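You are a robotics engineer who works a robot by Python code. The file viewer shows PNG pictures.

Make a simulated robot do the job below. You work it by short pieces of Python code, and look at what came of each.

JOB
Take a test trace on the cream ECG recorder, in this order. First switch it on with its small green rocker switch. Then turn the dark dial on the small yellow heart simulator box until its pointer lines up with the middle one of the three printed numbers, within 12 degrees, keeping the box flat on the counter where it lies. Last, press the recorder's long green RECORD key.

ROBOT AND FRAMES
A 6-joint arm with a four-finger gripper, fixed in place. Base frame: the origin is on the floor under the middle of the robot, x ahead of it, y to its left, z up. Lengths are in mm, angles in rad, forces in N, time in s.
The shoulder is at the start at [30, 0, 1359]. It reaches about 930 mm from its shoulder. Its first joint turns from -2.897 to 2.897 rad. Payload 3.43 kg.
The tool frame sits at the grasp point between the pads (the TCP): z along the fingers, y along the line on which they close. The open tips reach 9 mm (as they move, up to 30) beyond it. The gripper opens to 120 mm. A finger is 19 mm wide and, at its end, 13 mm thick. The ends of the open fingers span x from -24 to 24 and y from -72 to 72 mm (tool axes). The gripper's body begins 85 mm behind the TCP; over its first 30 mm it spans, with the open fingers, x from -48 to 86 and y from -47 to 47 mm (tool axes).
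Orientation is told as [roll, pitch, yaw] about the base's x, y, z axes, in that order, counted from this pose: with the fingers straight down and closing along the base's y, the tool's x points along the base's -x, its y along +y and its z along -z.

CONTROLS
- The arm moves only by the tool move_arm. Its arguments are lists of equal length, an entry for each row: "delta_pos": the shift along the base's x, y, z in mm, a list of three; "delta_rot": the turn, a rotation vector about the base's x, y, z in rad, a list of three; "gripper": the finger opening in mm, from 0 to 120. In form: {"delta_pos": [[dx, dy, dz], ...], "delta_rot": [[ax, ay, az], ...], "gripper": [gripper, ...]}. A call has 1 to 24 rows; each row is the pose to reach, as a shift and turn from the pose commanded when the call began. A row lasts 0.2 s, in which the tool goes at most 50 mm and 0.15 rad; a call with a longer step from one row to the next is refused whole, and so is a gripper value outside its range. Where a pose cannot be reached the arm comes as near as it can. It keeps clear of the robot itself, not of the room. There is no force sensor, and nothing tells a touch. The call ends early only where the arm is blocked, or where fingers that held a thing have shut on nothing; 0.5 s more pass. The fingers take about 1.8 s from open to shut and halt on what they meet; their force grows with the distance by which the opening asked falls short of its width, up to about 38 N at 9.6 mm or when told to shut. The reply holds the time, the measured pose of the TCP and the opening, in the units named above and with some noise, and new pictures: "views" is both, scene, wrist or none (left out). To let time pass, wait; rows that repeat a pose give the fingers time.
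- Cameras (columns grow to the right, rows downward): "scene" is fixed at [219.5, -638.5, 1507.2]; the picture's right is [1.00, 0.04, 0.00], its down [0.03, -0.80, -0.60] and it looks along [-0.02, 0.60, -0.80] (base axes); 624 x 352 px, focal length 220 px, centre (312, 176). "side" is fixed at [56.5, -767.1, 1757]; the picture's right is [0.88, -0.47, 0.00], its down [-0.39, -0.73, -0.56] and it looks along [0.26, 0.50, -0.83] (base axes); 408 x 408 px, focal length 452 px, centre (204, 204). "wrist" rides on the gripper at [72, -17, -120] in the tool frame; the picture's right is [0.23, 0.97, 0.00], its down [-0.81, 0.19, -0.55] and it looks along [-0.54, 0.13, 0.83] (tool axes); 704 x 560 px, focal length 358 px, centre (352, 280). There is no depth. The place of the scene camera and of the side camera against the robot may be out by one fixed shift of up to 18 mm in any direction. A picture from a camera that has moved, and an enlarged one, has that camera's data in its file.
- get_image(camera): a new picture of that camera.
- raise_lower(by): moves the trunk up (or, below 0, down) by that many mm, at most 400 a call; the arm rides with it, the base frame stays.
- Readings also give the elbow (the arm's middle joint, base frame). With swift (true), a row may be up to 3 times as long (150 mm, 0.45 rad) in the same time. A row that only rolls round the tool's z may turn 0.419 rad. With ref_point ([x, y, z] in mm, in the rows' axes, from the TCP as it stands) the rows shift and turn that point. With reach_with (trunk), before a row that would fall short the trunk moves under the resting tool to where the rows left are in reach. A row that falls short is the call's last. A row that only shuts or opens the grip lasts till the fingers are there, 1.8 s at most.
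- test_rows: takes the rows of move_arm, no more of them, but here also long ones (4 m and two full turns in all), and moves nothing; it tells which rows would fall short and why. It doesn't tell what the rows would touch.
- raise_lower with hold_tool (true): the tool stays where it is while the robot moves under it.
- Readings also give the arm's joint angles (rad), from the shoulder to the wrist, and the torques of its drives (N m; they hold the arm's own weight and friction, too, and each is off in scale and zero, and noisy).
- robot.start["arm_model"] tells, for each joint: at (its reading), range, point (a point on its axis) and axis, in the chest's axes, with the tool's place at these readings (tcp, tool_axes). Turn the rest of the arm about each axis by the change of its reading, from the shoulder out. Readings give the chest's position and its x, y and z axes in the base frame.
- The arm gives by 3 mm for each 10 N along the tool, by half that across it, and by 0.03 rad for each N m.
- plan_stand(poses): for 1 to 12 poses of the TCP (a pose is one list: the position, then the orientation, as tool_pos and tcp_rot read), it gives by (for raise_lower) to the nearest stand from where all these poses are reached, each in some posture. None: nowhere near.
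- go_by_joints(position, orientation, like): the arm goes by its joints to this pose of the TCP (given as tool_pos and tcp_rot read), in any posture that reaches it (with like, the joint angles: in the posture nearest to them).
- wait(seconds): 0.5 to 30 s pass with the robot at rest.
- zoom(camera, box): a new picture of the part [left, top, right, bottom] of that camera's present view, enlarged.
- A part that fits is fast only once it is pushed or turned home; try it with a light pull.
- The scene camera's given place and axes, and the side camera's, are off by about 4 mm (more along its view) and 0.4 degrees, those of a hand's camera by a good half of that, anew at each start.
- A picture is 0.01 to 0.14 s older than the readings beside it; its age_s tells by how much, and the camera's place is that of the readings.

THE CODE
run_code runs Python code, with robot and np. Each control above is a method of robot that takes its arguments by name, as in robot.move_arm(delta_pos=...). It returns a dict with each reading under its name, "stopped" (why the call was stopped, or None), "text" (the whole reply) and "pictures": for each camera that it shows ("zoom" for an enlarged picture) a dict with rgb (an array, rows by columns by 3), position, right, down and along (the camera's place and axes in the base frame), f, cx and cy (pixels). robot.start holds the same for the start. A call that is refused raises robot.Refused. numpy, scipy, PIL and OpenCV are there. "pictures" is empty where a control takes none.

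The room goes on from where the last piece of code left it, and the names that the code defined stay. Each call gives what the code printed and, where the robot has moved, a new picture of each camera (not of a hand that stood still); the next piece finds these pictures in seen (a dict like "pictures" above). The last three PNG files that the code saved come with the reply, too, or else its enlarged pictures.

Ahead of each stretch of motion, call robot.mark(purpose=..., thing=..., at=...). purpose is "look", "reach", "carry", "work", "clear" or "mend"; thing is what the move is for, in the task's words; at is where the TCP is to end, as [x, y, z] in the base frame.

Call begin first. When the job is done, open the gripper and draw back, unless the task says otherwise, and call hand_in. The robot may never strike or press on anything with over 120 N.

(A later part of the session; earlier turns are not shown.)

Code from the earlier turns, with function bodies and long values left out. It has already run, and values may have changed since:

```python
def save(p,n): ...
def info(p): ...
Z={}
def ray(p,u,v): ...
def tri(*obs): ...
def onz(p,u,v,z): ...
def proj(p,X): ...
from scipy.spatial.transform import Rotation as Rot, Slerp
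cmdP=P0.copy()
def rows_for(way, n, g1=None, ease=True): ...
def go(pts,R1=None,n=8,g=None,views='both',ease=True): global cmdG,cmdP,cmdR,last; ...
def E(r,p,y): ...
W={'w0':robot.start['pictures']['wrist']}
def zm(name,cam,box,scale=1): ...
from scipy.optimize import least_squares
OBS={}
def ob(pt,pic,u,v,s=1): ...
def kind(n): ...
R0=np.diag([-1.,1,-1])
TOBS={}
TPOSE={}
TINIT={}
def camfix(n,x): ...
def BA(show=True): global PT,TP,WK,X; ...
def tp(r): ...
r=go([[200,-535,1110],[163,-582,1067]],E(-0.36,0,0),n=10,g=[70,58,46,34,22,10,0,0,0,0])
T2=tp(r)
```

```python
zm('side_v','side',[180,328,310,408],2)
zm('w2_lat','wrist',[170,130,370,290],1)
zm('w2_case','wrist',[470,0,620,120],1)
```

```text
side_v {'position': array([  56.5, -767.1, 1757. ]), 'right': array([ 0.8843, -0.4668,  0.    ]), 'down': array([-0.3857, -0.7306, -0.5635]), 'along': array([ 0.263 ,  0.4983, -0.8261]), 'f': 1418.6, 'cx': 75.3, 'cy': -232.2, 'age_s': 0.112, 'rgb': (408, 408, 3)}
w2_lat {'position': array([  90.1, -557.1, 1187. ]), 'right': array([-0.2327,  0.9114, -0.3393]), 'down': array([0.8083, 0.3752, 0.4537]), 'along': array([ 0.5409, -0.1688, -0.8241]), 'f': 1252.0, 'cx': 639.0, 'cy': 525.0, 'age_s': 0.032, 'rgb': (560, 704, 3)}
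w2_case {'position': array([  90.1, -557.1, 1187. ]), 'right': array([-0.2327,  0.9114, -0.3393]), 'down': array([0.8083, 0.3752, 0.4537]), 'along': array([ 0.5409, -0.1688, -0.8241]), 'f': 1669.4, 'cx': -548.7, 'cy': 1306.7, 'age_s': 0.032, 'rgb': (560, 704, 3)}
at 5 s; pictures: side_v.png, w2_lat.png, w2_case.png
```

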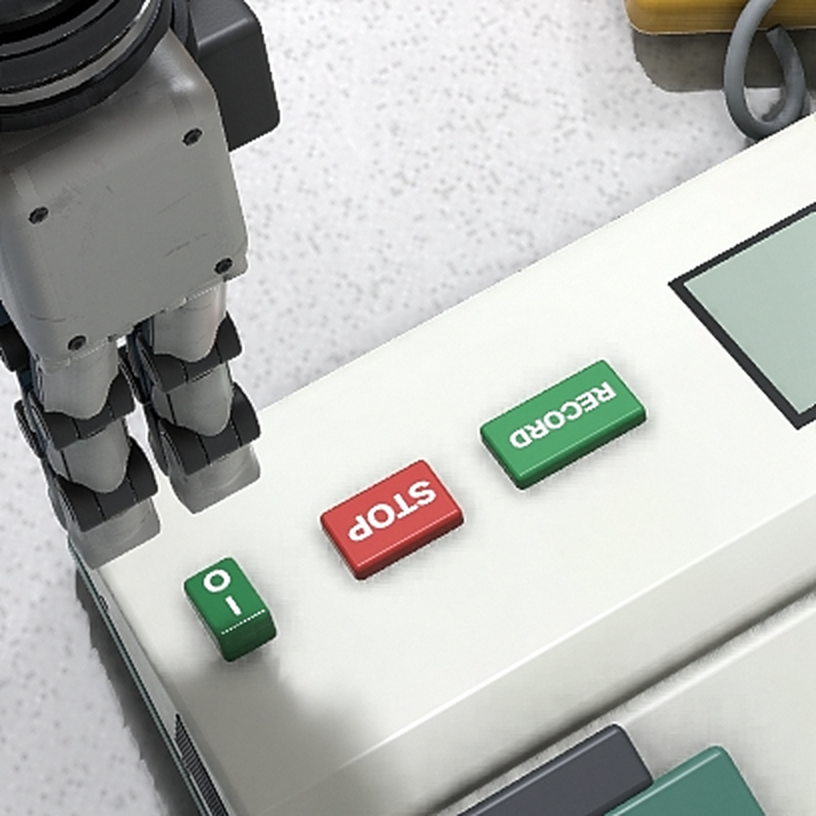

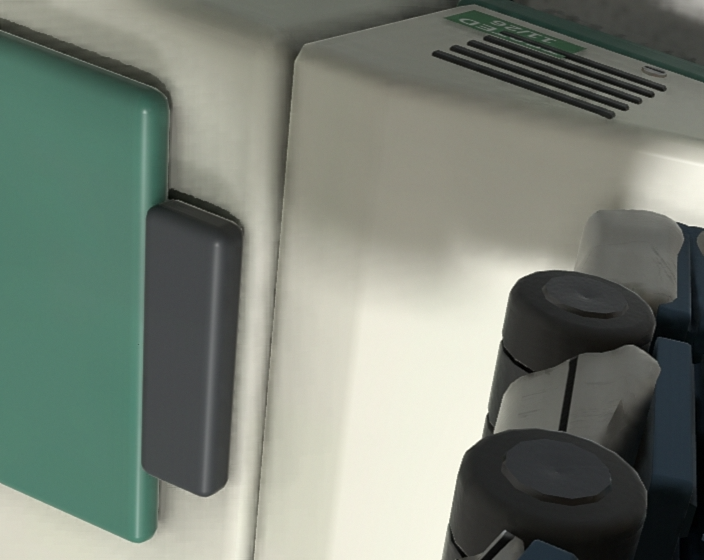

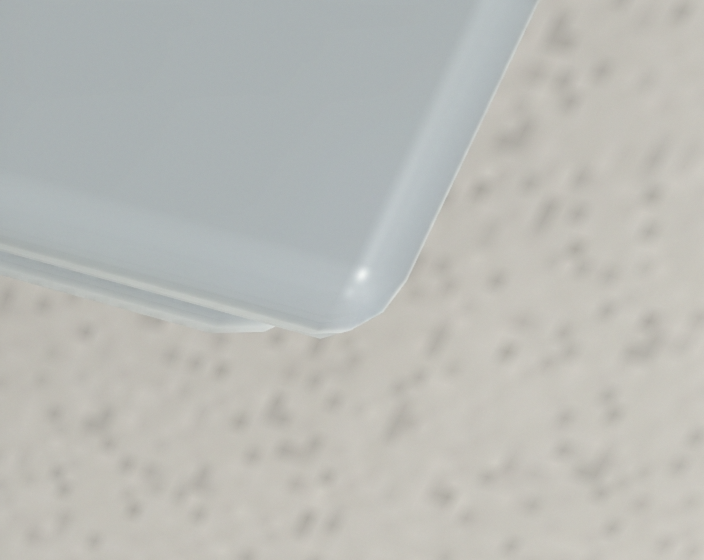

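```python
Z['scene_g0']=Z['side_grip'];TPOSE['scene_g0']=tp(robot.start);TPOSE['side_v']=T2
def tob(pt,pic,u,v,s=2): TOBS.setdefault(pt,{})[pic]=(u/s,v/s)
for pic,a,b in [('scene_g0',(595,301),(708,302)),('side_g1',(367,158),(551,77)),('side_g2',(227,180),(465,55)),('scene_g2',(283,168),(582,178))]:
    tob('sL',pic,*a);tob('sR',pic,*b)
for pic,a,b in [('scene_g0',(669,149),(792,149)),('side_v',(39,214),(192,136))]:
    tob('uL',pic,*a);tob('uR',pic,*b)
big=np.array([30.,30,30])
TINIT.update(sL=(np.array([20.,-30,-90]),big),sR=(np.array([-20.,-30,-90]),big),uL=(np.array([20.,-30,-160]),big),uR=(np.array([-20.,-30,-160]),big))
tob('tipR','scene_g2',664,429);tob('tipR','side_g2',472,432)
tob('tipL','scene_g2',480,423);tob('tipL','side_g2',308,520)
TINIT.update(tipR=(np.array([-14.5,-12,25]),np.array([.5,1.5,10])),tipL=(np.array([14.5,-12,25]),np.array([.5,1.5,10])))
ob('scr1','w2_tip',518,230);ob('scr1','side_g2',270,603,2)
ob('vent','w2_tip',242,196);ob('vent','side_g2',393,783,2)
ob('disp','side_v',669,284,2);ob('disp','w1',187.5,147);ob('disp','scene0',361,310.5)
BA()
p=camfix('w2_tip',X)
for n,uv,xx in [('padtip',(322,311),23),('l top',(250,294),23),('l outer',(213,305),23),('r top',(365,316),23),('r outer',(423,352),23)]:
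    o,d=ray(p,*uv);o=T2[1].T@(o-T2[0]);d=T2[1].T@d;print(n,(o+d*(xx-o[0])/d[0]).round(1))
for n in ['O','I','Il','Ir','Ibl','Ibr']: print(n,(T2[1].T@(PT[n]-T2[0])).round(1))
```

```text
[11.062 -1.257  4.001  2.307  1.664 -3.501  0.001 -0.004  0.007 -1.969 -1.118  0.583 -0.002  0.002  0.002 -0.809 -1.994 -3.185  0.    -0.001 -0.004]
white [ 431.4 -419.   948.1] +- [1.6 1.5 3.7] [0.6, 0.9, 0.5]
black [ 422.5 -437.2  948.7] +- [1.4 1.4 3.6] [1.0, 0.5, 0.3]
green [ 413.8 -455.2  948.8] +- [1.3 1.4 3.5] [0.4, 0.4, 0.3]
orange [ 405.  -473.4  949.5] +- [1.2 1.4 3.4] [0.2, 0.7, 0.3]
red [ 396.5 -491.5  949.4] +- [1.2 1.4 3.3] [0.5, 0.3, 0.4]
60 [ 432.1 -464.2  942.6] +- [1.4 1.4 3.5] [0.4, 1.0, 0.8]
OFF [ 435.2 -491.9  942.5] +- [1.4 1.4 3.4] [0.6, 1.1, 0.4]
120 [ 455.3 -449.1  943.3] +- [1.6 1.4 3.6] [1.2, 0.5, 0.4]
ptr [ 447.  -478.5  967.8] +- [1.4 1.4 3.3] [0.3, 1.0, 0.5]
O [ 174.3 -601.7  972.9] +- [0.5 1.4 3.3] [0.5, 0.3]
I [ 174.2 -610.8  979.7] +- [0.5 1.4 3.2] [0.3, 0.2]
Il [ 167.7 -616.4  983.1] +- [0.5 1.4 3.2] [0.2, 0.1]
Ir [ 180.8 -616.1  981.5] +- [0.5 1.4 3.2] [0.0, 0.0]
Ibl [ 166.6 -621.7  974.3] +- [0.5 1.4 3.3] [1.4, 0.9]
Ibr [ 181.5 -621.9  974.4] +- [0.5 1.4 3.3] [0.3, 0.2]
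STOP [ 224.4 -608.4  975.6] +- [0.6 1.4 3.8] [0.3, 0.5]
REC [ 279.5 -608.4  976.2] +- [0.6 1.4 2.9] [0.3, 0.9, 0.2]
RECO [ 276.4 -608.3  976.4] +- [0.6 1.4 2.9] [0.1, 1.0, 0.4]
RECR [ 295.4 -610.8  977. ] +- [0.7 1.4 2.9] [0.8, 1.7, 0.7]
ccorner [ 511.2 -316.   901.1] +- [1.9 1.9 4. ] [1.5, 0.7, 1.1, 1.2]
scr1 [ 148.3 -585.1  938.9] +- [0.8 1.5 4.8] [0.3, 0.6]
vent [ 149.1 -627.1  974.8] +- [0.7 1.4 3.7] [0.1, 0.1]
disp [ 331.6 -587.6  960.4] +- [1.1 1.5 3.3] [0.1, 0.1, 0.4]
sL [ 17.5 -42.4 -97.9] +- [0.6 1.4 2.7] [0.6, 1.0, 0.4, 0.1]
sR [-17.6 -42.5 -98. ] +- [0.6 1.5 2.7] [0.4, 0.3, 0.4, 0.3]
uL [  17.4  -42.  -140.2] +- [0.9 1.8 2.8] [0.3, 0.2]
uR [ -17.6  -42.2 -140.4] +- [0.9 1.9 2.7] [0.2, 0.2]
tipR [-14.2 -11.1  25.3] +- [0.4 1.1 3. ] [0.6, 0.6]
tipL [ 14.1 -11.2  24.8] +- [0.4 1.1 3. ] [0.6, 0.3]
padtip [23.  -1.  26.7]
l top [23.  -9.7 26.8]
l outer [ 23.  -13.8  20.4]
r top [23.   4.3 28.4]
r outer [23.  10.7 20.9]
O [-12.3  14.5  95.7]
I [-12.2   3.7  92.6]
Il [-5.7 -2.7 91.3]
Ir [-18.8  -1.9  92.7]
Ibl [ -4.6  -4.7 101.4]
Ibr [-19.5  -4.9 101.4]
at 5 s; pictures: none, as the robot has not moved
```

```python
tgt=T2[0]+T2[1]@np.array([1.8,-8,57]);print(tgt)
robot.mark(purpose='reach',thing='small green rocker switch',at=tgt.round(0).tolist())
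r=go(tgt,n=5,views='none');T3=tp(r)
zm('side_g3','side',[180,340,248,408],2);TPOSE['side_g3']=T3
zm('scene_g3','scene',[228,285,332,344],2);TPOSE['scene_g3']=T3
zm('w3_tip','wrist',[300,130,450,250],1)
```

```text
[ 160.11060238 -609.42039887 1017.03137439]
time: 6.3
tool_pos: [159.9, -610.9, 1017.4]
tcp_rot: [-0.362, -0.001, 0.003]
gripper_width: 0.0
joint angles: [1.328, 1.059, 0.0, 1.494, -0.34, 0.251, -1.016]
joint torques: [-0.39, -24.4, -0.1, -6.15, -0.09, -0.67, -0.12]
elbow: [109.8, -315.9, 1499.7]
joints allow a turn about the tool's z of: [4.014, -1.92]
trunk travel left (down, up): [-270.0, 170.0]
chest position: [0.1, 0.4, 1358.9]
chest axes: [[1.0, 0.0, 0.0], [0.0, 1.0, 0.0001], [0.0, -0.0001, 1.0]]
stopped None cmd [ 160.1 -609.4 1017. ] [-0.36  0.    0.  ]
side_g3 {'position': array([  56.5, -767.1, 1757. ]), 'right': array([ 0.8843, -0.4668,  0.    ]), 'down': array([-0.3857, -0.7306, -0.5635]), 'along': array([ 0.263 ,  0.4983, -0.8261]), 'f': 2712.0, 'cx': 144.0, 'cy': -816.0, 'age_s': 0.106, 'rgb': (408, 408, 3)}
scene_g3 {'position': array([ 219.5, -638.5, 1507.2]), 'right': array([0.9994, 0.0351, 0.    ]), 'down': array([ 0.0281, -0.7989, -0.6007]), 'along': array([-0.0211,  0.6004, -0.7994]), 'f': 1310.0, 'cx': 502.9, 'cy': -650.3, 'age_s': 0.107, 'rgb': (352, 624, 3)}
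w3_tip {'position': array([  87.9, -583.8, 1135.6]), 'right': array([-0.2308,  0.9103, -0.3435]), 'down': array([0.8102, 0.3753, 0.4503]), 'along': array([ 0.5389, -0.1743, -0.8241]), 'f': 1669.4, 'cx': 244.7, 'cy': 700.0, 'age_s': 0.027, 'rgb': (560, 704, 3)}
at 6 s; pictures: scene, wrist, side, side_g3.png, scene_g3.png, w3_tip.png
```

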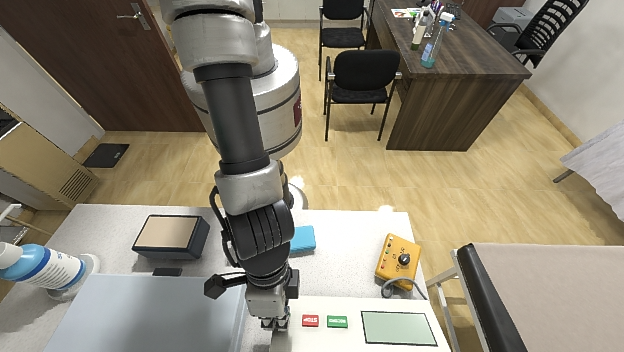

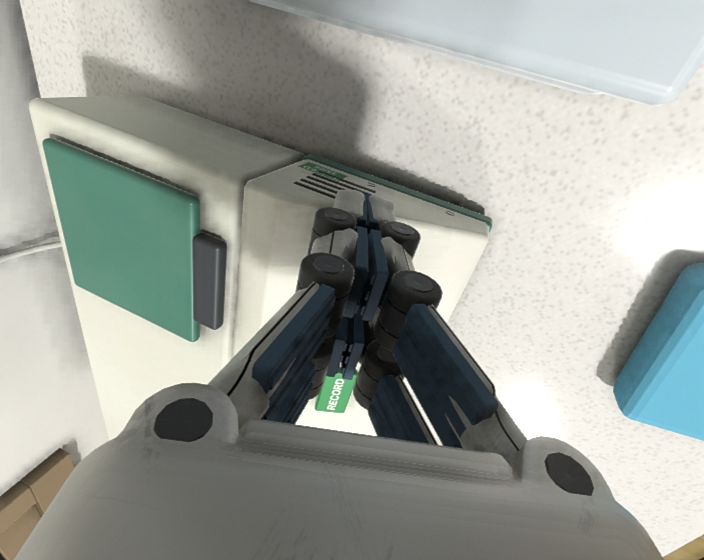

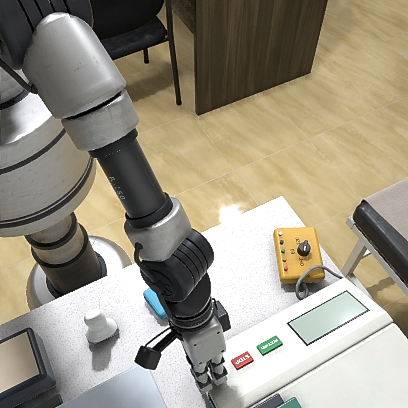

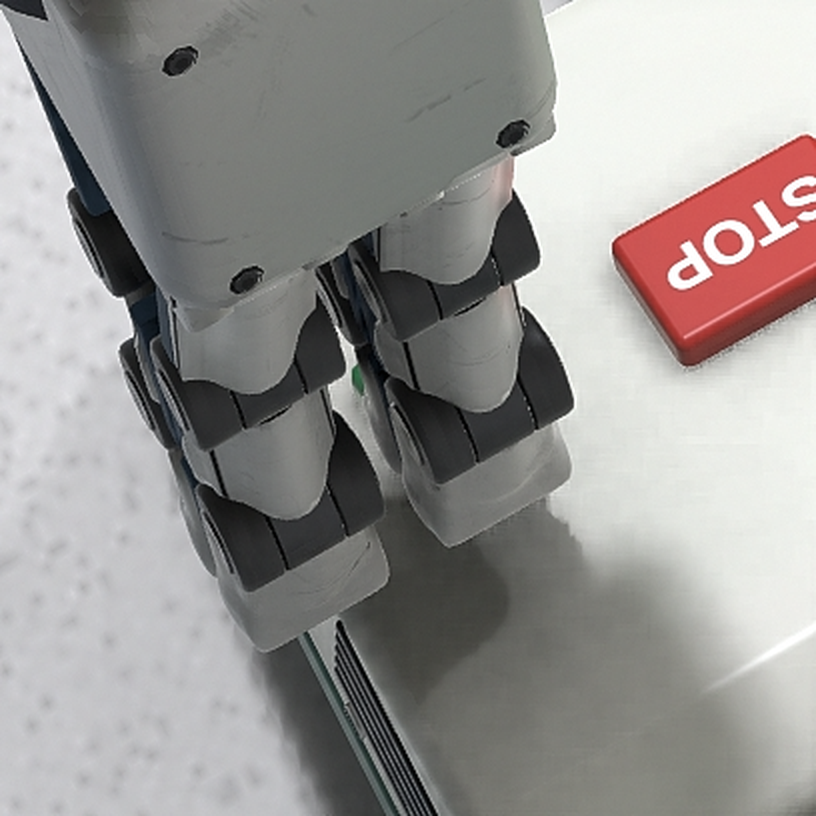

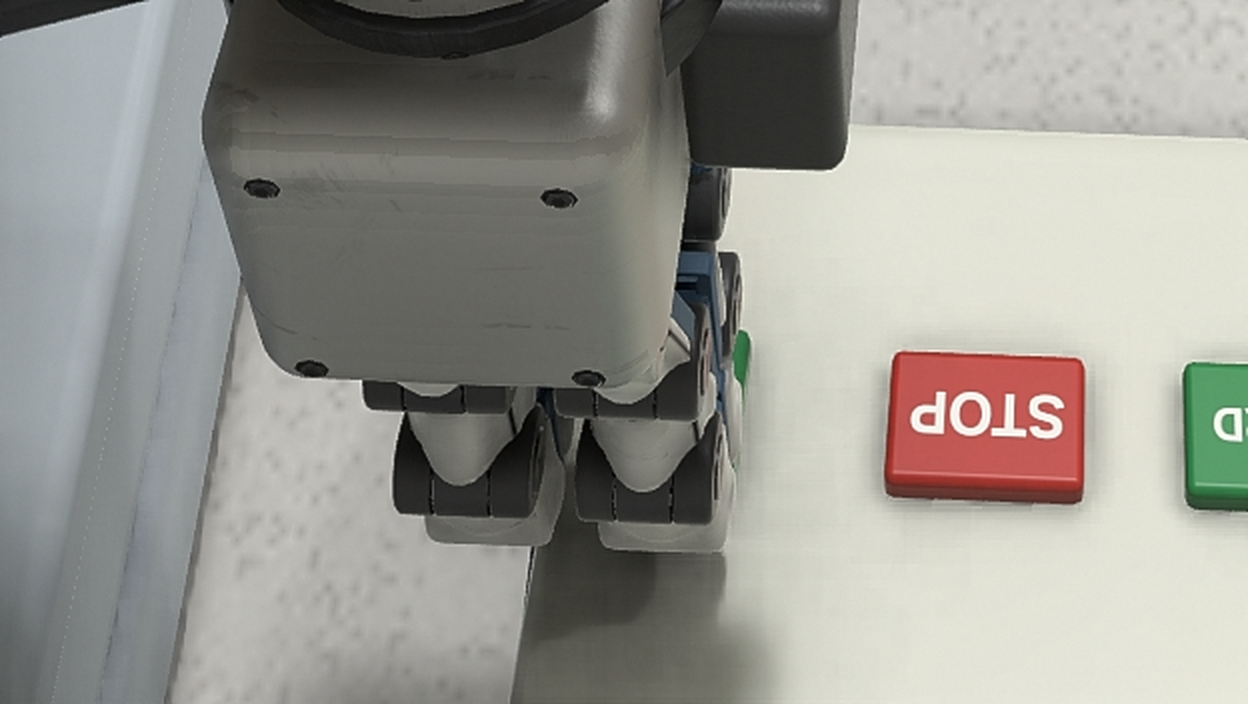

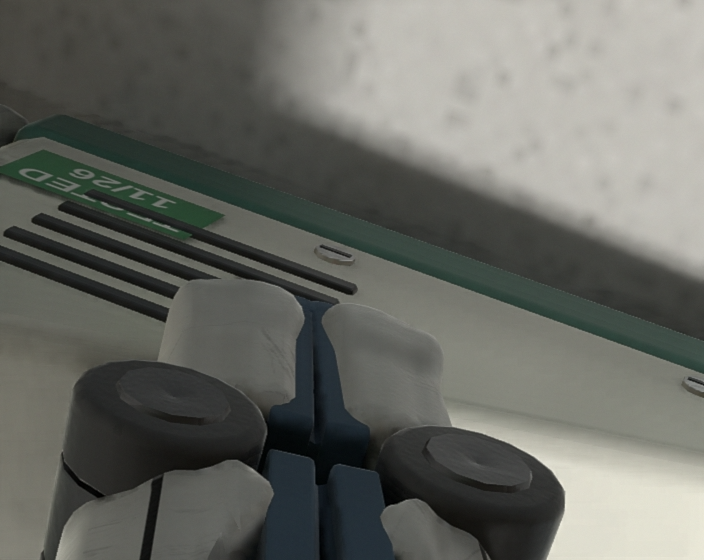

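```python
zm('w3_rec','wrist',[276,345,396,441],1)
zm('w3_scr','wrist',[390,165,510,261],1)
for pic,a,b in [('side_g3',(246,281),(512,133)),('scene_g3',(311,369),(588,379))]:
    tob('sL',pic,*a);tob('sR',pic,*b)
tob('uL','side_g3',180,61);tob('uL','scene_g3',261,188);tob('uR','scene_g3',559,199)
tob('tipR','scene_g3',664,551);tob('tipR','side_g3',511,518)
tob('tipL','scene_g3',489,545);tob('tipL','side_g3',325,619)
ob('scr2','w2_tip',283,149);ob('scr2','w3_tip',335,254)
BA(False)
print(proj(camfix('w3_rec',X),PT['RECO']),proj(camfix('w3_rec',X),PT['RECR']),proj(camfix('w3_scr',X),PT['scr1']))
```

```text
w3_rec {'position': array([  87.9, -583.8, 1135.6]), 'right': array([-0.2308,  0.9103, -0.3435]), 'down': array([0.8102, 0.3753, 0.4503]), 'along': array([ 0.5389, -0.1743, -0.8241]), 'f': 2086.7, 'cx': 445.3, 'cy': -379.2, 'age_s': 0.027, 'rgb': (560, 704, 3)}
w3_scr {'position': array([  87.9, -583.8, 1135.6]), 'right': array([-0.2308,  0.9103, -0.3435]), 'down': array([0.8102, 0.3753, 0.4503]), 'along': array([ 0.5389, -0.1743, -0.8241]), 'f': 2086.7, 'cx': -219.7, 'cy': 670.8, 'age_s': 0.027, 'rgb': (560, 704, 3)}
[358.32201779 261.92261215] [304.21619602 358.90169876] [349.81900696 269.52209808]
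at 6 s; pictures: w3_rec.png, w3_scr.png
```

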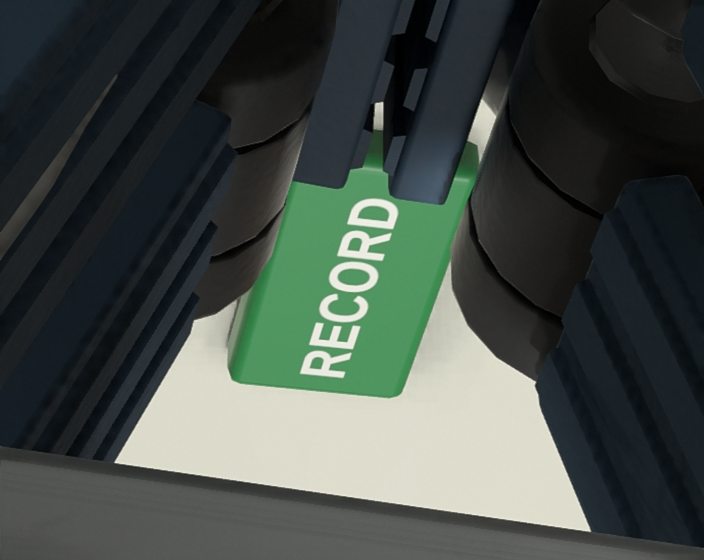

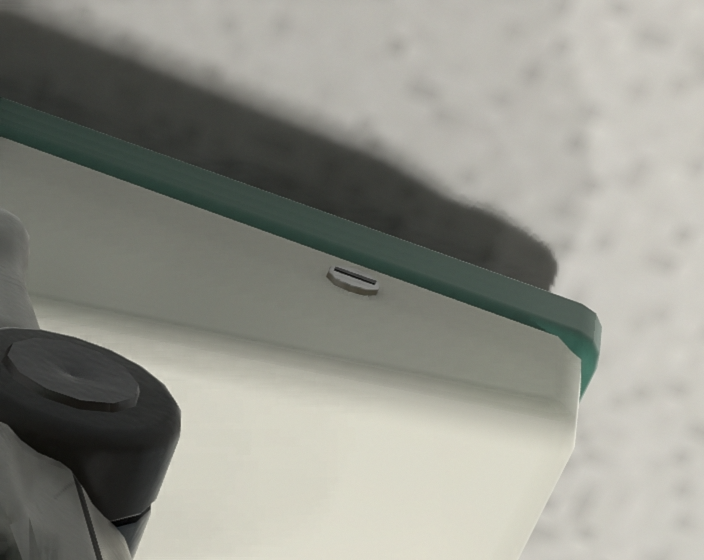

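```python
ob('RECO','w3_rec',354,276);ob('RECR','w3_rec',302,372);ob('scr1','w3_scr',354,279)
BA()
for n in ['O','I','Il','Ir','Ibl','Ibr']: print(n,(T3[1].T@(PT[n]-T3[0])).round(1))
p=camfix('w2_tip',X)
for n,uv,xx in [('padtip',(322,311),23),('l top',(250,294),23),('l outer',(213,305),23),('r top',(365,316),23),('r outer',(423,352),23)]:
    o,d=ray(p,*uv);o=T2[1].T@(o-T2[0]);d=T2[1].T@d;print(n,(o+d*(xx-o[0])/d[0]).round(1))
```

```text
[ 7.427  0.915  1.038  3.53   1.343 -4.534 -0.004 -0.     0.004 -3.429 -0.347  1.642 -0.001  0.009 -0.003 -1.469 -1.988 -2.59   0.    -0.002 -0.004]
white [ 431.2 -420.4  949. ] +- [1.2 1.5 3. ] [0.9, 0.9, 0.6]
black [ 422.4 -438.5  949.6] +- [1.1 1.4 3. ] [1.3, 0.6, 0.4]
green [ 413.7 -456.4  949.8] +- [1.  1.4 2.9] [0.6, 0.3, 0.4]
orange [ 404.9 -474.6  950.5] +- [0.9 1.4 2.8] [0.3, 0.6, 0.4]
red [ 396.5 -492.7  950.4] +- [0.9 1.4 2.8] [0.7, 0.3, 0.4]
60 [ 431.9 -465.5  943.7] +- [1.1 1.4 2.9] [0.5, 1.3, 0.9]
OFF [ 435.  -493.   943.7] +- [1.  1.4 2.9] [0.6, 1.4, 0.6]
120 [ 455.1 -450.4  944.4] +- [1.2 1.4 3. ] [1.1, 0.6, 0.6]
ptr [ 446.6 -479.5  969. ] +- [1.1 1.4 2.8] [0.5, 1.1, 0.5]
O [ 175.1 -602.2  972.4] +- [0.5 1.4 3. ] [0.6, 0.4]
I [ 174.9 -611.3  979.1] +- [0.5 1.4 2.9] [0.4, 0.2]
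Il [ 168.4 -616.8  982.5] +- [0.5 1.3 2.9] [0.3, 0.2]
Ir [ 181.5 -616.5  981. ] +- [0.5 1.3 2.9] [0.1, 0.1]
Ibl [ 167.4 -622.2  973.9] +- [0.5 1.4 3. ] [1.3, 0.8]
Ibr [ 182.3 -622.4  974. ] +- [0.5 1.4 2.9] [0.3, 0.2]
STOP [ 224.9 -608.9  975.5] +- [0.6 1.4 3.6] [0.3, 0.5]
REC [ 279.7 -609.   977.4] +- [0.6 1.4 2.6] [0.2, 0.5, 0.1]
RECO [ 276.7 -609.   977.7] +- [0.6 1.3 2.5] [0.2, 0.4, 0.9, 0.6]
RECR [ 295.6 -611.3  978.3] +- [0.6 1.3 2.5] [0.6, 2.2, 1.0, 0.4]
ccorner [ 511.8 -317.3  900.7] +- [1.8 1.8 3.9] [1.6, 0.9, 1.0, 1.2]
scr1 [ 149.5 -585.5  936.8] +- [0.7 1.4 3.4] [0.2, 0.4, 0.2]
vent [ 150.  -627.5  974. ] +- [0.6 1.4 2.8] [0.1, 0.3]
disp [ 331.6 -588.4  961.7] +- [1.  1.5 3. ] [0.1, 0.0, 0.5]
scr2 [ 149.6 -633.5  936.8] +- [1.4 1.9 5.7] [0.3, 0.2]
sL [ 18.4 -40.8 -95. ] +- [0.5 1.2 2.5] [1.0, 1.3, 1.8, 1.0, 1.4, 1.1]
sR [-16.7 -40.9 -95.4] +- [0.5 1.3 2.5] [0.7, 0.8, 1.5, 1.4, 1.6, 1.1]
uL [  18.8  -40.8 -137.6] +- [0.6 1.3 2.5] [0.8, 1.7, 1.2, 0.3]
uR [ -16.4  -41.1 -138.1] +- [0.6 1.3 2.5] [1.0, 0.7, 0.4]
tipR [-14.2 -10.3  27.4] +- [0.4 1.2 2.7] [0.5, 1.2, 1.1, 1.5]
tipL [ 14.  -10.5  26.5] +- [0.4 1.2 2.8] [1.4, 1.5, 0.6, 1.2]
O [-15.2  24.   39. ]
I [-15.   13.2  36. ]
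Il [-8.5  6.8 34.8]
Ir [-21.6   7.6  36.1]
Ibl [-7.5  4.9 44.7]
Ibr [-22.3   4.6  44.7]
padtip [23.  -1.4 25.2]
l top [23.  -9.9 25.2]
l outer [ 23. -14.  19.]
r top [23.   3.8 26.9]
r outer [23.  10.2 19.5]
at 6 s; pictures: none, as the robot has not moved
```

```python
tq0=np.array(last['joint torques'])
tgt=cmdP+T3[1]@np.array([-0.3,2.0,14]);print(tgt)
robot.mark(purpose='work',thing='small green rocker switch',at=tgt.round(0).tolist())
r=go(tgt,n=4,views='none');T4=tp(r);print('moved',T3[1].T@(T4[0]-T3[0]),'dtq',np.array(r['joint torques'])-tq0)
zm('side_g4','side',[180,340,248,408],2);TPOSE['side_g4']=T4
zm('scene_g4','scene',[228,285,332,344],2);TPOSE['scene_g4']=T4
```

```text
[ 160.43366471 -612.50709726 1003.230725  ]
time: 7.4
tool_pos: [160.0, -611.4, 1008.1]
tcp_rot: [-0.363, -0.003, 0.004]
gripper_width: 0.0
joint angles: [1.33, 1.086, 0.0, 1.475, -0.344, 0.241, -1.012]
joint torques: [-0.82, -19.86, 0.12, -5.76, 0.05, -0.91, -0.27]
elbow: [109.2, -320.4, 1492.9]
joints allow a turn about the tool's z of: [4.014, -1.92]
trunk travel left (down, up): [-270.0, 170.0]
chest position: [0.2, 0.7, 1358.7]
chest axes: [[1.0, 0.0, 0.0003], [0.0, 1.0, -0.0008], [-0.0003, 0.0008, 1.0]]
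stopped None cmd [ 160.4 -612.5 1003.2] [-0.36  0.    0.  ]
moved [-0.0891995   2.82571107  8.87453663] dtq [-0.43  4.54  0.22  0.39  0.14 -0.24 -0.15]
side_g4 {'position': array([  56.5, -767.1, 1757. ]), 'right': array([ 0.8843, -0.4668,  0.    ]), 'down': array([-0.3857, -0.7306, -0.5635]), 'along': array([ 0.263 ,  0.4983, -0.8261]), 'f': 2712.0, 'cx': 144.0, 'cy': -816.0, 'age_s': 0.068, 'rgb': (408, 408, 3)}
scene_g4 {'position': array([ 219.5, -638.5, 1507.2]), 'right': array([0.9994, 0.0351, 0.    ]), 'down': array([ 0.0281, -0.7989, -0.6007]), 'along': array([-0.0211,  0.6004, -0.7994]), 'f': 1310.0, 'cx': 502.9, 'cy': -650.3, 'age_s': 0.069, 'rgb': (352, 624, 3)}
at 7 s; pictures: scene, wrist, side, side_g4.png, scene_g4.png
```

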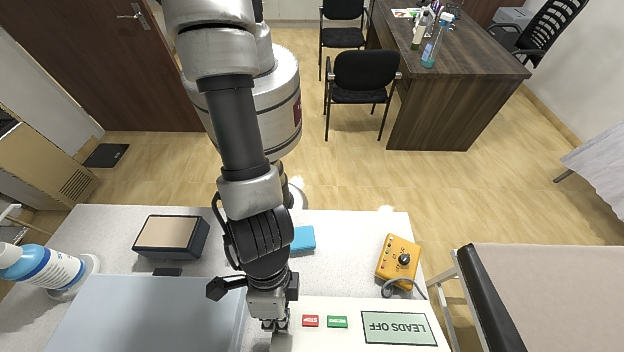

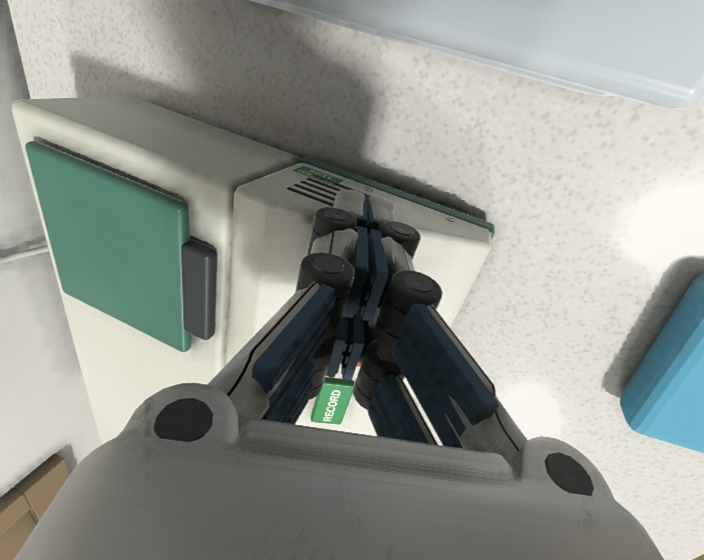

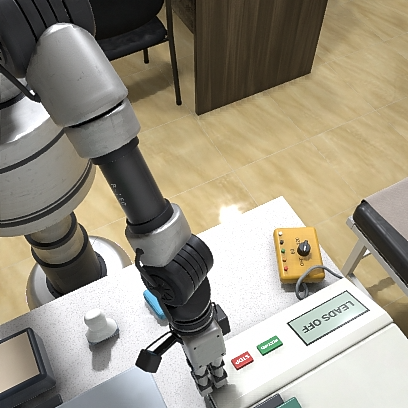

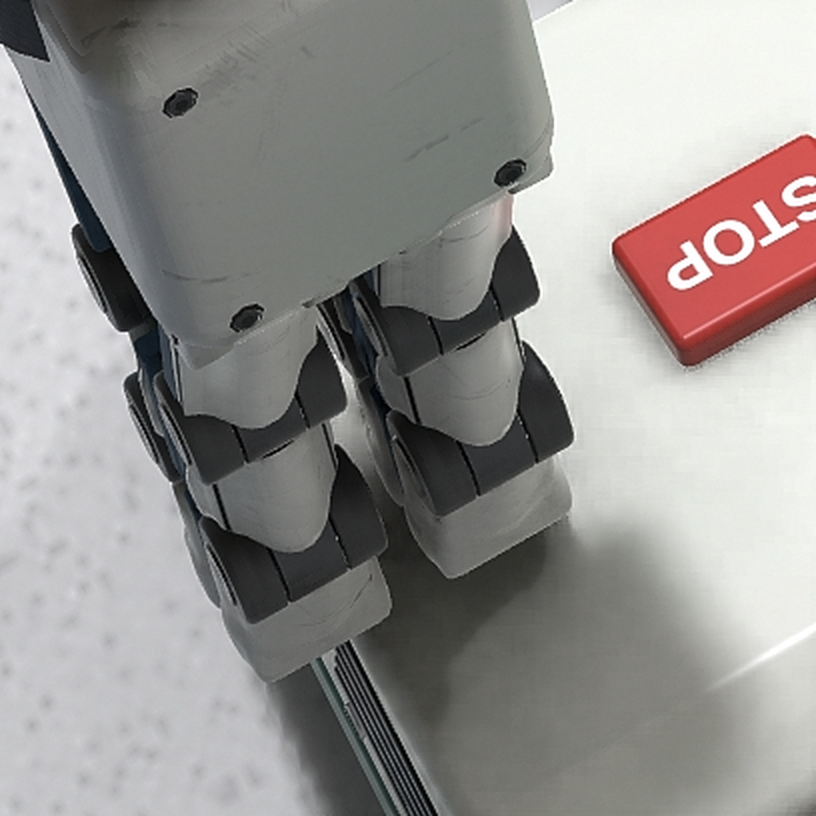

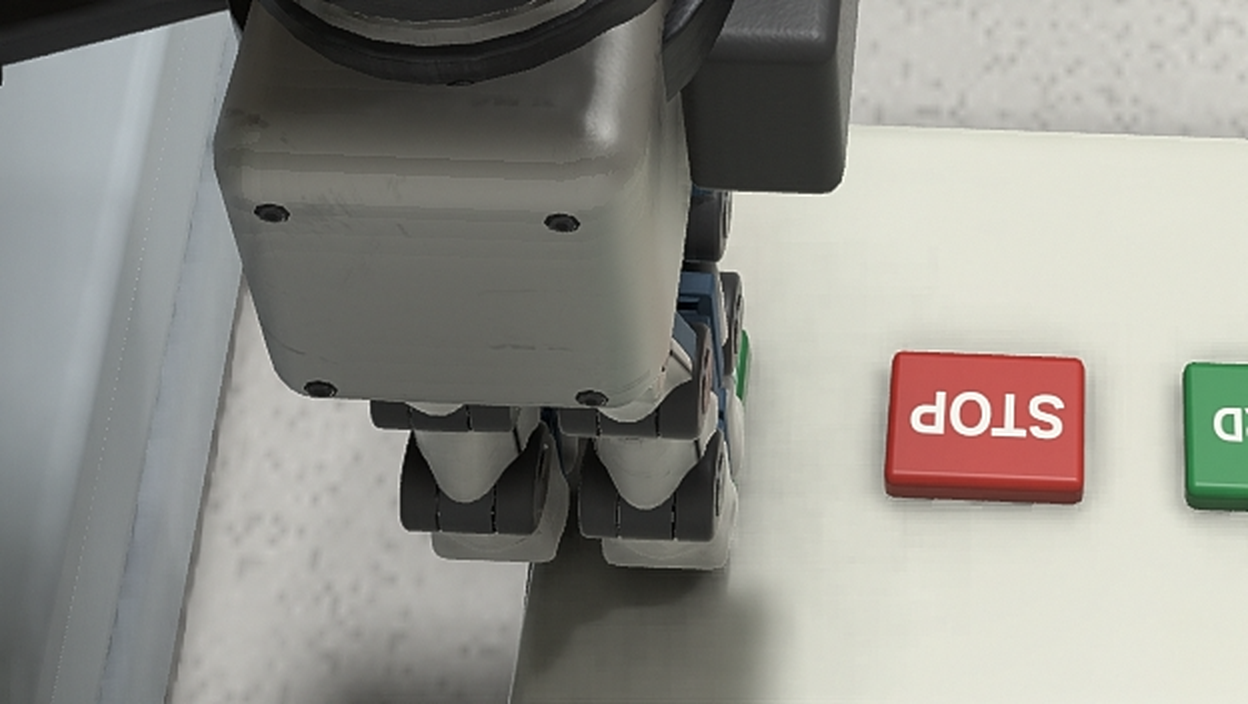

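```python
tgt=cmdP+T3[1]@np.array([0,0,-40])
robot.mark(purpose='clear',thing='small green rocker switch',at=tgt.round(0).tolist())
r=go(tgt,n=3,views='none')
p=camfix('side_knob',X);zt=PT['ptr'][2];zb=943.8
f=lambda u,v,z:onz(p,u/2,v/2,z)
az=lambda d:np.degrees(np.arctan2(d[1],d[0]))%360
a,b=f(455,262,zt-.5),f(413,466,zt-.5);print('bar ends',a,b,(a+b)/2,np.linalg.norm(a-b),az(b-a));C=(a+b)/2
a,b=f(433,368,zt),f(418,452,zt);print('ptr',a,b,az(b-a))
print('bar width',np.linalg.norm(f(411,350,zt-1)-f(467,360,zt-1)))
for z in (958,960,962,964): 
    a,b=f(316,385,z),f(531,402,z);print(z,'body',(a+b)/2,np.linalg.norm(a-b))
for n,uv in [('OFF',(362,661)),('60',(195,474)),('120',(291,283))]:
    q=f(*uv,zb);print(n,q,az(q-C),np.linalg.norm((q-C)[:2]))
print('box axis',az(PT['white']-PT['red']))
p=camfix('w1_box',X);a,b=onz(p,223,405,zt),onz(p,199,372,zt);print(a,b,az(b-a))
print('cable',tri((camfix('scene_box',X),326,246),(camfix('side_box',X),283,264)))
zm('side_rock2','side',[190,340,258,408],2)
```

```text
time: 8.5
tool_pos: [160.6, -597.4, 1041.2]
tcp_rot: [-0.363, -0.001, 0.002]
gripper_width: 0.0
joint angles: [1.321, 0.983, 0.0, 1.571, -0.354, 0.25, -0.995]
joint torques: [-1.13, -23.65, -0.03, -6.65, -0.01, -0.56, -0.22]
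elbow: [110.5, -305.9, 1524.5]
joints allow a turn about the tool's z of: [4.014, -1.92]
trunk travel left (down, up): [-270.0, 170.0]
chest position: [-0.8, -0.6, 1359.0]
chest axes: [[1.0, 0.0, 0.0001], [0.0, 1.0, -0.0001], [-0.0001, 0.0001, 1.0]]
stopped None cmd [ 160.4 -598.3 1040.6] [-0.36  0.    0.  ]
bar ends [ 460.33587219 -465.8485506   968.53056393] [ 441.86323375 -484.2933691   968.53056393] [ 451.09955297 -475.07095985  968.53056393] 26.104591557901273 224.95682353799924
ptr [ 450.4014776  -475.67860051  969.03056393] [ 443.07072103 -483.32879009  969.03056393] 226.2215110007944
bar width 5.995428786803916
958 body [ 453.0989748  -473.76106087  958.        ] 23.19839489563816
960 body [ 452.11850277 -474.48645744  960.        ] 23.1403174114005
962 body [ 451.13803073 -475.211854    962.        ] 23.082239927162757
964 body [ 450.15755869 -475.93725057  964.        ] 23.024162442925142
OFF [ 435.08863896 -492.62660954  943.8       ] 227.6348968465316 23.760265221284616
60 [ 431.99506003 -465.21699174  943.8       ] 152.71562273188061 21.49610053711599
120 [ 455.07780223 -450.22315516  943.8       ] 80.90387642017075 25.164257690045286
box axis 64.30405759003797
[ 450.10556509 -475.99079087  969.03056393] [ 443.19748832 -483.0216615   969.03056393] 225.5047287834732
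cable (array([ 416.9, -536.6, 1020.2]), [4.3, 4.3])
side_rock2 {'position': array([  56.5, -767.1, 1757. ]), 'right': array([ 0.8843, -0.4668,  0.    ]), 'down': array([-0.3857, -0.7306, -0.5635]), 'along': array([ 0.263 ,  0.4983, -0.8261]), 'f': 2712.0, 'cx': 84.0, 'cy': -816.0, 'age_s': 0.114, 'rgb': (408, 408, 3)}
at 8 s; pictures: scene, wrist, side, side_rock2.png
```

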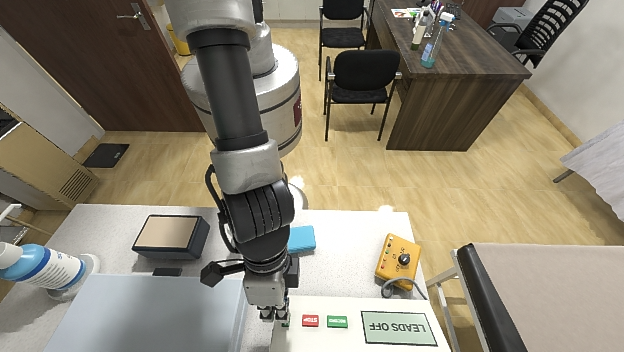

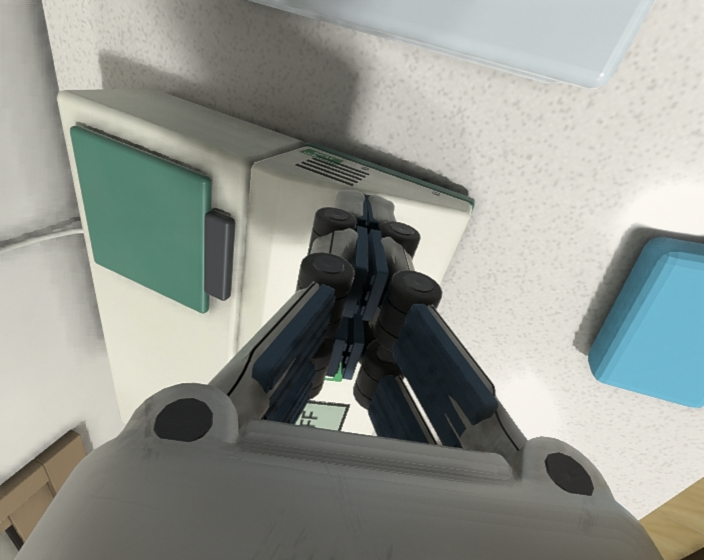

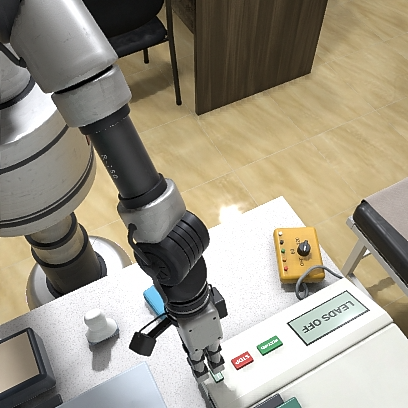

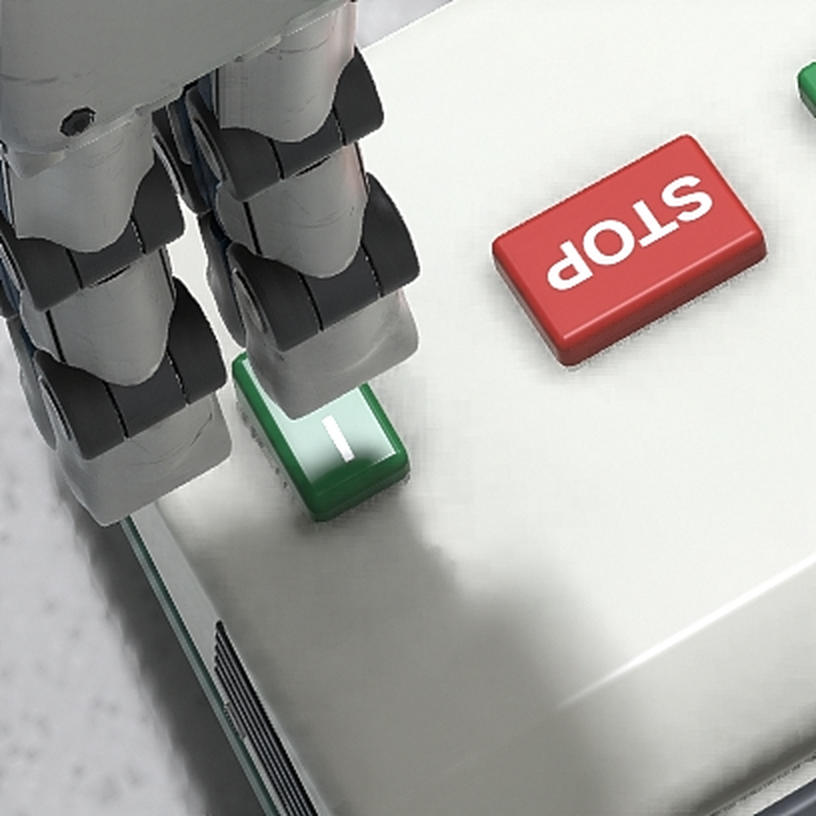

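```python
robot.mark(purpose='reach',thing='dark dial on the yellow heart simulator box',at=[451,-475,1022])
r=go([[260,-550,1075],[440,-480,1070],[451,-475,1022]],E(0,0,0.79),n=12,g=[14,20,26,32,38,44,48,48,48,48,48,48],views='wrist');T5=tp(r);Z['w5']=r['pictures']['wrist']
zm('w5_knob','wrist',[270,90,470,250],1)
zm('side_g5','side',[262,195,352,285],2);TPOSE['side_g5']=T5
zm('scene_g5','scene',[350,215,490,295],2);TPOSE['scene_g5']=T5
```

```text
time: 11.3
tool_pos: [450.8, -474.0, 1024.3]
tcp_rot: [-0.004, 0.001, 0.791]
gripper_width: 47.8
joint angles: [0.846, 1.255, 0.0, 0.946, 0.0, 0.937, -1.635]
joint torques: [-1.51, -26.17, -0.14, -7.82, -0.02, 0.05, -0.27]
elbow: [260.7, -261.0, 1432.1]
joints allow a turn about the tool's z of: [4.538, -1.222]
trunk travel left (down, up): [-270.0, 170.0]
chest position: [-0.8, -0.6, 1359.0]
chest axes: [[1.0, 0.0, 0.0001], [0.0, 1.0, -0.0001], [-0.0001, 0.0001, 1.0]]
stopped None cmd [ 451. -475. 1022.] [0.   0.   0.79]
w5_knob {'position': array([ 410.9, -537.8, 1143.2]), 'right': array([-0.8535,  0.5211, -0.0046]), 'down': array([0.4319, 0.7123, 0.5531]), 'along': array([ 0.2916,  0.4702, -0.8331]), 'f': 1252.0, 'cx': 289.0, 'cy': 665.0, 'age_s': 0.04, 'rgb': (560, 704, 3)}
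side_g5 {'position': array([  56.5, -767.1, 1757. ]), 'right': array([ 0.8843, -0.4668,  0.    ]), 'down': array([-0.3857, -0.7306, -0.5635]), 'along': array([ 0.263 ,  0.4983, -0.8261]), 'f': 2049.1, 'cx': -262.9, 'cy': 40.8, 'age_s': 0.086, 'rgb': (408, 408, 3)}
scene_g5 {'position': array([ 219.5, -638.5, 1507.2]), 'right': array([0.9994, 0.0351, 0.    ]), 'down': array([ 0.0281, -0.7989, -0.6007]), 'along': array([-0.0211,  0.6004, -0.7994]), 'f': 966.1, 'cx': -163.2, 'cy': -171.6, 'age_s': 0.087, 'rgb': (352, 624, 3)}
at 11 s; pictures: scene, wrist, side, w5_knob.png, side_g5.png, scene_g5.png
```

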